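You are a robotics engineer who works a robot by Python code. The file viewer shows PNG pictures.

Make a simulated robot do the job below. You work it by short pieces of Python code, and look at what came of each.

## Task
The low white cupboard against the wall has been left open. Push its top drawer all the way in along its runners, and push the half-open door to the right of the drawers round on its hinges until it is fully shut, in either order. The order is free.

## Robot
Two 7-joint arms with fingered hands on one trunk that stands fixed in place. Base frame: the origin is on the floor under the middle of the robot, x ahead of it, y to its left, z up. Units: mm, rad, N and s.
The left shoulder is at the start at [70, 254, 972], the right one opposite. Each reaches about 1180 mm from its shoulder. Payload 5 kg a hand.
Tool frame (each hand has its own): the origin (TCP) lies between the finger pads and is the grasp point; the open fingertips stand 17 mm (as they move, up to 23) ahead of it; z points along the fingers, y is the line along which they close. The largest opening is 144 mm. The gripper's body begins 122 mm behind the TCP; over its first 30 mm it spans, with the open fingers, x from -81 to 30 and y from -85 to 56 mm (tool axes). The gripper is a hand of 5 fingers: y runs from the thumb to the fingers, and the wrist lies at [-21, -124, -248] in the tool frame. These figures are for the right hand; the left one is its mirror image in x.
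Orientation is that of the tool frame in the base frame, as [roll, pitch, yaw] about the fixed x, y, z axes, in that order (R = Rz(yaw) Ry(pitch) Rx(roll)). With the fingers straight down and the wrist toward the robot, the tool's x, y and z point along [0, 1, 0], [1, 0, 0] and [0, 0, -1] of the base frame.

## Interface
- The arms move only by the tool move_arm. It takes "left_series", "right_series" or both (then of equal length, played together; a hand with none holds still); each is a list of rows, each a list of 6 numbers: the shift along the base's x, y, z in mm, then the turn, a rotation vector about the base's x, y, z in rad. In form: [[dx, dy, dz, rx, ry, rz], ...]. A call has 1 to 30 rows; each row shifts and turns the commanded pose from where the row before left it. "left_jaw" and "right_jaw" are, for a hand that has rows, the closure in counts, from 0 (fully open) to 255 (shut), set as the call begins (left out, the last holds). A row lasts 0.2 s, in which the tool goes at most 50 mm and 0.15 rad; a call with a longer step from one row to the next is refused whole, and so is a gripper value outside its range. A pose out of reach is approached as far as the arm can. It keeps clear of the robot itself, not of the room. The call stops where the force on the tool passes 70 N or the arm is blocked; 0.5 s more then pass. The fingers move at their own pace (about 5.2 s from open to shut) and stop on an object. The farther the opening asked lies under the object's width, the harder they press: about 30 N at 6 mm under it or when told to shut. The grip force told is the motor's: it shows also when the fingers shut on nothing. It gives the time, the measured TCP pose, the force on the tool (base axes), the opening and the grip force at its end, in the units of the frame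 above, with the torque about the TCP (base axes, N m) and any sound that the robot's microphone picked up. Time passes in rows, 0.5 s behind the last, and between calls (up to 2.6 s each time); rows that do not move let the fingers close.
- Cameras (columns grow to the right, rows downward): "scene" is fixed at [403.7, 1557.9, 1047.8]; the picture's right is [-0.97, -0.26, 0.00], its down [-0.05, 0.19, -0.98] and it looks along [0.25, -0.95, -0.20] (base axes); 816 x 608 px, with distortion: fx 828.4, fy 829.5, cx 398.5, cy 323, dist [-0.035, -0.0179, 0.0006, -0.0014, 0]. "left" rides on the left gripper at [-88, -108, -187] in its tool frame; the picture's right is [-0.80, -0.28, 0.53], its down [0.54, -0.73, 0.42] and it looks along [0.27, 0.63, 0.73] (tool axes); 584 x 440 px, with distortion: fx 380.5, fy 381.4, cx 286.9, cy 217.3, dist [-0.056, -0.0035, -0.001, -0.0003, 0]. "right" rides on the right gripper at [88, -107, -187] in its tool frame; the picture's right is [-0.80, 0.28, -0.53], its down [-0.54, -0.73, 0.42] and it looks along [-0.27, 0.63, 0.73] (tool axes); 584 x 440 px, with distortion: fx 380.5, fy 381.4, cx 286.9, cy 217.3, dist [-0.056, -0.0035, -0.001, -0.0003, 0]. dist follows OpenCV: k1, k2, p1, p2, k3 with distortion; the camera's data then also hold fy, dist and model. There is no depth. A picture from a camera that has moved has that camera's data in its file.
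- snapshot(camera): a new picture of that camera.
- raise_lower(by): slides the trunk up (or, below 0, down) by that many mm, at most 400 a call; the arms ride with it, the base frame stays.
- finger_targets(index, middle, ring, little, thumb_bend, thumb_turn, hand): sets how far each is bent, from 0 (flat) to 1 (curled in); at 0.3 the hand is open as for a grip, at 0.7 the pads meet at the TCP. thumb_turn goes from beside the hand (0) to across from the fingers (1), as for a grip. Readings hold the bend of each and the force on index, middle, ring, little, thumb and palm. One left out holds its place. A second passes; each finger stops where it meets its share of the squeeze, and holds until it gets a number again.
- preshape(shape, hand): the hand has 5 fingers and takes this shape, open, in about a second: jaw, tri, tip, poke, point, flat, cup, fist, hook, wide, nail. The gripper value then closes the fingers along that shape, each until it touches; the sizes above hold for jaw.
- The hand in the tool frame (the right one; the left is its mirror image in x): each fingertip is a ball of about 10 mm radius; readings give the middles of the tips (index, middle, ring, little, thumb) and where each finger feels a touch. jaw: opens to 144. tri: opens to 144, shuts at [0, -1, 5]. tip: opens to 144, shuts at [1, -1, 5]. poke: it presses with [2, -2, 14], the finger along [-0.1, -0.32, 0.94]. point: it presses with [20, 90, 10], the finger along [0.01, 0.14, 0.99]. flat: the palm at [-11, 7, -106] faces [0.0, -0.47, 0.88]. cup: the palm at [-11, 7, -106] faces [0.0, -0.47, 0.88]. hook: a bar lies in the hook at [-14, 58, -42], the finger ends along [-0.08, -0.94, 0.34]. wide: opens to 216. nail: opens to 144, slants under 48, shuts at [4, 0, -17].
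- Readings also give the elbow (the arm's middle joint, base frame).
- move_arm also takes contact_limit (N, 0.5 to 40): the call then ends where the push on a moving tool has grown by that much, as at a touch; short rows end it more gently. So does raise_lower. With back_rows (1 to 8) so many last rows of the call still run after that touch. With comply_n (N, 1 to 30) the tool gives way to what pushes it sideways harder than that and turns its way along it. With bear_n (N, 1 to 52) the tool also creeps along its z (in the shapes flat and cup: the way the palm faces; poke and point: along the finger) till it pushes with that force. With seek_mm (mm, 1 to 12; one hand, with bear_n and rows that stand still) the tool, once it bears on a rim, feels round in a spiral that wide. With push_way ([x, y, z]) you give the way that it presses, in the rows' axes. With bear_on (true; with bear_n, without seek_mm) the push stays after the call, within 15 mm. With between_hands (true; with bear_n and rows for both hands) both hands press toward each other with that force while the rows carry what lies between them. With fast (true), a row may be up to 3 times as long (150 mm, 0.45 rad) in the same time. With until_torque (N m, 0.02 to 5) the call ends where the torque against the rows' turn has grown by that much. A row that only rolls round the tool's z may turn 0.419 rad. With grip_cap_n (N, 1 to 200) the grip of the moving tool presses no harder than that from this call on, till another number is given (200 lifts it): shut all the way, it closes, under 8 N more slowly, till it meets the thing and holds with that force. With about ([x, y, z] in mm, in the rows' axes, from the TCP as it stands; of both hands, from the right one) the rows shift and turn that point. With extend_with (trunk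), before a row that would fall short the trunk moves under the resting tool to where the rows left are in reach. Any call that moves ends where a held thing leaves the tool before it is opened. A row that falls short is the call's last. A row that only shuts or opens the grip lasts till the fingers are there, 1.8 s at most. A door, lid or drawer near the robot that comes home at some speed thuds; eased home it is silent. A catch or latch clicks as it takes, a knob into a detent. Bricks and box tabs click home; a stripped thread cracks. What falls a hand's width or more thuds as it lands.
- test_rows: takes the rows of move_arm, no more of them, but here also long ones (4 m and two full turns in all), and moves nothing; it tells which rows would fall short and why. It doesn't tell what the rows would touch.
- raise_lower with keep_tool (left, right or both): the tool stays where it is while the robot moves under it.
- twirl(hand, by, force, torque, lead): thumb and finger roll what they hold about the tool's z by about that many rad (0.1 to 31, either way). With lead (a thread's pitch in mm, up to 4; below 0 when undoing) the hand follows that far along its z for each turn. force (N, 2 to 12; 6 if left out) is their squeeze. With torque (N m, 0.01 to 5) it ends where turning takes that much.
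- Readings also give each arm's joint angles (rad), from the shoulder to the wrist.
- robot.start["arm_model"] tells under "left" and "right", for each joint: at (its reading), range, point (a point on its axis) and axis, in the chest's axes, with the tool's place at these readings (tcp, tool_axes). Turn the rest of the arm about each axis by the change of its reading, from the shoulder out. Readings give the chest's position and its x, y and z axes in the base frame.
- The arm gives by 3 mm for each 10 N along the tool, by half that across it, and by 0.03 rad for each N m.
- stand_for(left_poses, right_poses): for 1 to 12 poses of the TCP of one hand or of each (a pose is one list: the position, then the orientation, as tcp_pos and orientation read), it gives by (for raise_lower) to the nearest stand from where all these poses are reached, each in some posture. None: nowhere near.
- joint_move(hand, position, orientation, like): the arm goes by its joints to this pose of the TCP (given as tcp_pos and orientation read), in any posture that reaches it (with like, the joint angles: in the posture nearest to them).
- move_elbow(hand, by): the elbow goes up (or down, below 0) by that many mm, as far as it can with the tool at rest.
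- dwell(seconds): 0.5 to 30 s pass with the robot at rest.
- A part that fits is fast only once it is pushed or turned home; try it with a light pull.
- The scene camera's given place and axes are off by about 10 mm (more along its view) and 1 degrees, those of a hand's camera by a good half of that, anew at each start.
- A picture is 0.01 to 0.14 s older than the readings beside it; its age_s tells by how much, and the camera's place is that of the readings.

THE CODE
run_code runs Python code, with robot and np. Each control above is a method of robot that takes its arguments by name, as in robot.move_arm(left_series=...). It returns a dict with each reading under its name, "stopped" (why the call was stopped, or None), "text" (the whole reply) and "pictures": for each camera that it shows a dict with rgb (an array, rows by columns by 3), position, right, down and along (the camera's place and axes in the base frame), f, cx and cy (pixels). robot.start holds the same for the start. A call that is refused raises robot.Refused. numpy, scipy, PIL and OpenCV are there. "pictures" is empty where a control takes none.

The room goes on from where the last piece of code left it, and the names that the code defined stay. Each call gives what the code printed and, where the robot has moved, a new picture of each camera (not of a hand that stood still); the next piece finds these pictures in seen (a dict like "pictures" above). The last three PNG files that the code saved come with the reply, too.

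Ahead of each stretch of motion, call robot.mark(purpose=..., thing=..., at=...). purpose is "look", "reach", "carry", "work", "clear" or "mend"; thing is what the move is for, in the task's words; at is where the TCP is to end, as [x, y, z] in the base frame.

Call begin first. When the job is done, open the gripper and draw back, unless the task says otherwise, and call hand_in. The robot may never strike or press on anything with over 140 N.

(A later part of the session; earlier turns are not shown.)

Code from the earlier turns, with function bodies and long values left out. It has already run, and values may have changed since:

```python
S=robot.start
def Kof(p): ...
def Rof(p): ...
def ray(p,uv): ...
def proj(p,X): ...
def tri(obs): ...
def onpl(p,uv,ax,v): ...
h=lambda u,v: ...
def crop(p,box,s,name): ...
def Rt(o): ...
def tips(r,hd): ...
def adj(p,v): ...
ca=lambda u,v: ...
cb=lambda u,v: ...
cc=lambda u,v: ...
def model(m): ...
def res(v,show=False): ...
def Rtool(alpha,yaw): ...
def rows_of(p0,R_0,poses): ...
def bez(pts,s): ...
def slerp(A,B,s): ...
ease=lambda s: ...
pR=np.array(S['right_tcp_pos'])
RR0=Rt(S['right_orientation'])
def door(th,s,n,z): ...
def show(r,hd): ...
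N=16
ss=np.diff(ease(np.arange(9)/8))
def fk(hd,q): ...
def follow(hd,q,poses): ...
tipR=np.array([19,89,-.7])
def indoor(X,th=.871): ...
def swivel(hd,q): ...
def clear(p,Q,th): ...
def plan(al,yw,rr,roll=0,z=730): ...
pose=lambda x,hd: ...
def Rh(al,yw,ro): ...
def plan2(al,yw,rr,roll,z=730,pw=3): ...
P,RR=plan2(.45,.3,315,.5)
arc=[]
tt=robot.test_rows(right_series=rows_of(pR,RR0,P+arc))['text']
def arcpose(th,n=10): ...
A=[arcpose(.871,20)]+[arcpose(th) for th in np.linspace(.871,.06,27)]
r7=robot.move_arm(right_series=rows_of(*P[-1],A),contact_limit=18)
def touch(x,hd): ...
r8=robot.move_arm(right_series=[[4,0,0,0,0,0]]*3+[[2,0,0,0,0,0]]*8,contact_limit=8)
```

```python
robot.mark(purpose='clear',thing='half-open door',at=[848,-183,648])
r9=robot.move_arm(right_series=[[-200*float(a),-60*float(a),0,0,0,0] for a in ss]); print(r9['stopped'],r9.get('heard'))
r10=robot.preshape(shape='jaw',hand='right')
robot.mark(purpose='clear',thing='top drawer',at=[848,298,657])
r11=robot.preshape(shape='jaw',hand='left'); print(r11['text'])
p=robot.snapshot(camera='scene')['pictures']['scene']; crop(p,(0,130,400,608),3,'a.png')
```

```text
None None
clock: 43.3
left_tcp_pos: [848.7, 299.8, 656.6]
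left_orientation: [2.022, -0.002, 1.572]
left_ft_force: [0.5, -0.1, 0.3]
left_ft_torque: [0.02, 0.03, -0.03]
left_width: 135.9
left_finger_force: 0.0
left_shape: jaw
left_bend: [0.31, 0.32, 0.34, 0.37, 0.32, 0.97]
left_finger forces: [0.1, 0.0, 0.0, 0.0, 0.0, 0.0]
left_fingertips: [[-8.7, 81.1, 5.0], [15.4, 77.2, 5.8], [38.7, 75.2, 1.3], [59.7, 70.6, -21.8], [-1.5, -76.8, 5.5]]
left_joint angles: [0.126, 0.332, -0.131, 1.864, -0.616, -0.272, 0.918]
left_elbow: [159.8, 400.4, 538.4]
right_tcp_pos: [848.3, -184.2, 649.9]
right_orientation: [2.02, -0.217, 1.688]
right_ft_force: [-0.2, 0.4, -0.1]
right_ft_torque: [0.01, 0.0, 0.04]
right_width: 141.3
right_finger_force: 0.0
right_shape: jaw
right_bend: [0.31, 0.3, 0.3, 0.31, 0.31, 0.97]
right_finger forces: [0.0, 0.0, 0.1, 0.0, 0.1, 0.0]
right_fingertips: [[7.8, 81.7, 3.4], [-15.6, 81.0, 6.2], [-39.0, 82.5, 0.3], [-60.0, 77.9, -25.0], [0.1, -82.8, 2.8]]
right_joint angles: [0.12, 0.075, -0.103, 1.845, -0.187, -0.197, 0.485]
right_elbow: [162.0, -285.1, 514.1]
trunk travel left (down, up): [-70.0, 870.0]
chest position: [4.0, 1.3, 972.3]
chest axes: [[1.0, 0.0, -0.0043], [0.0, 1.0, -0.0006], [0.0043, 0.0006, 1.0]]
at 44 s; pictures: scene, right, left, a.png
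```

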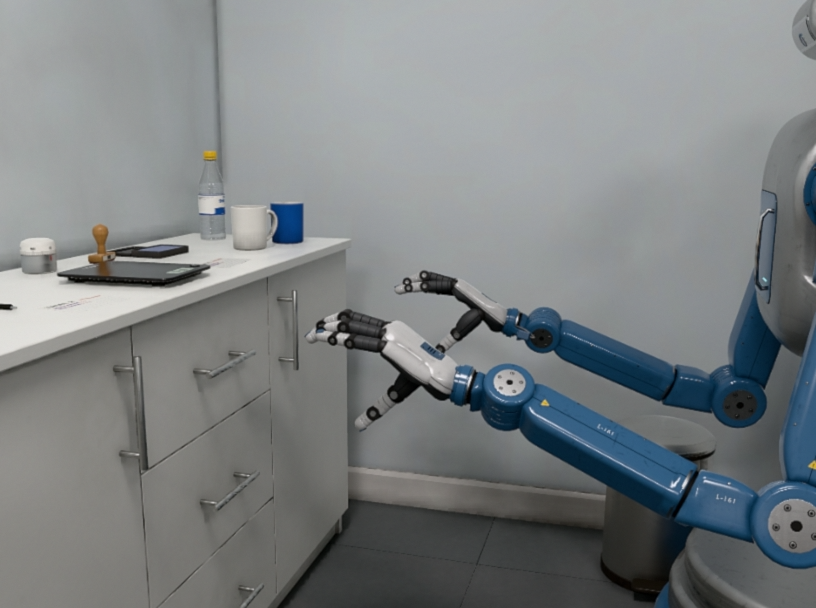

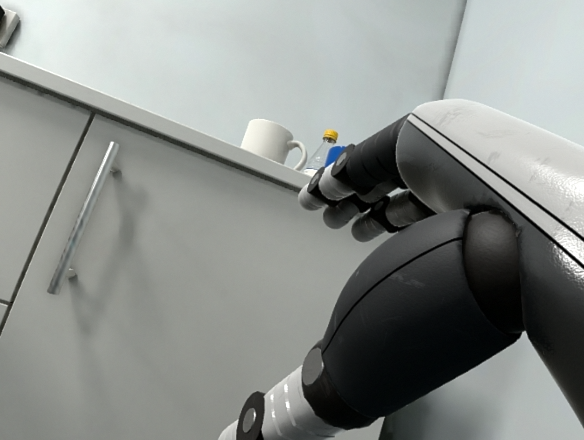

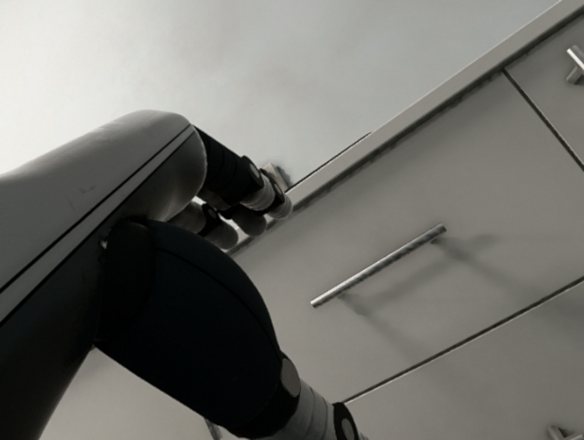

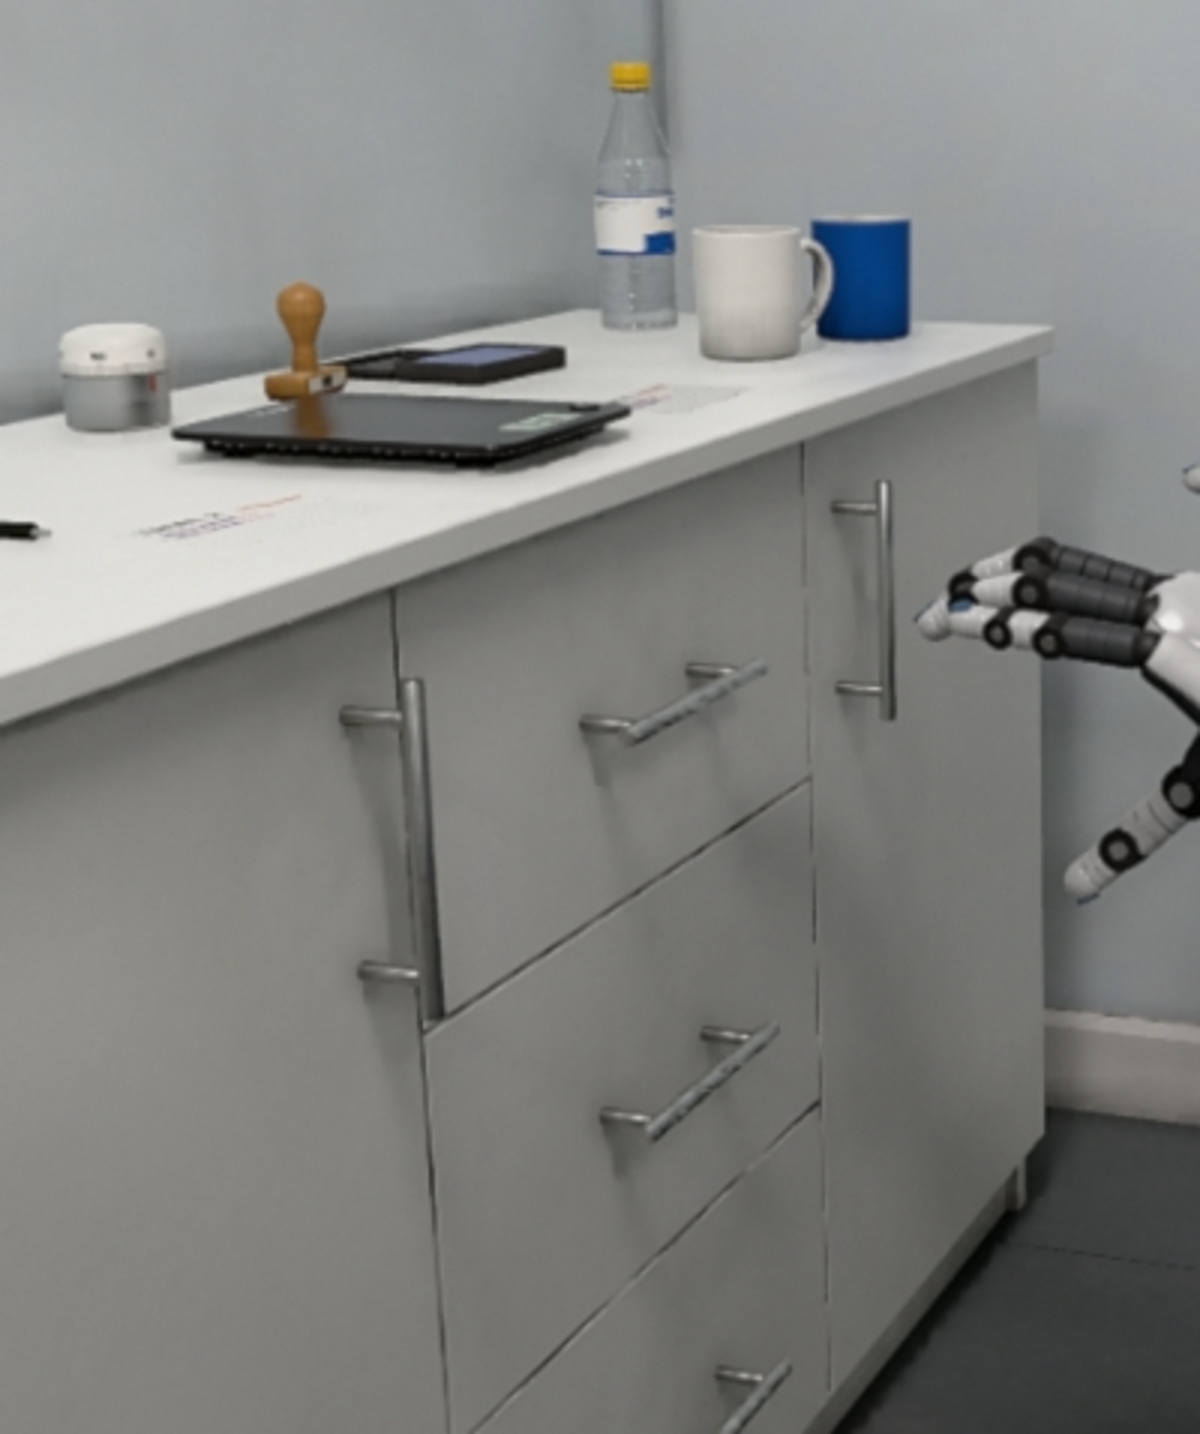

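Request:
hand_in()

```text
Handed in.
```

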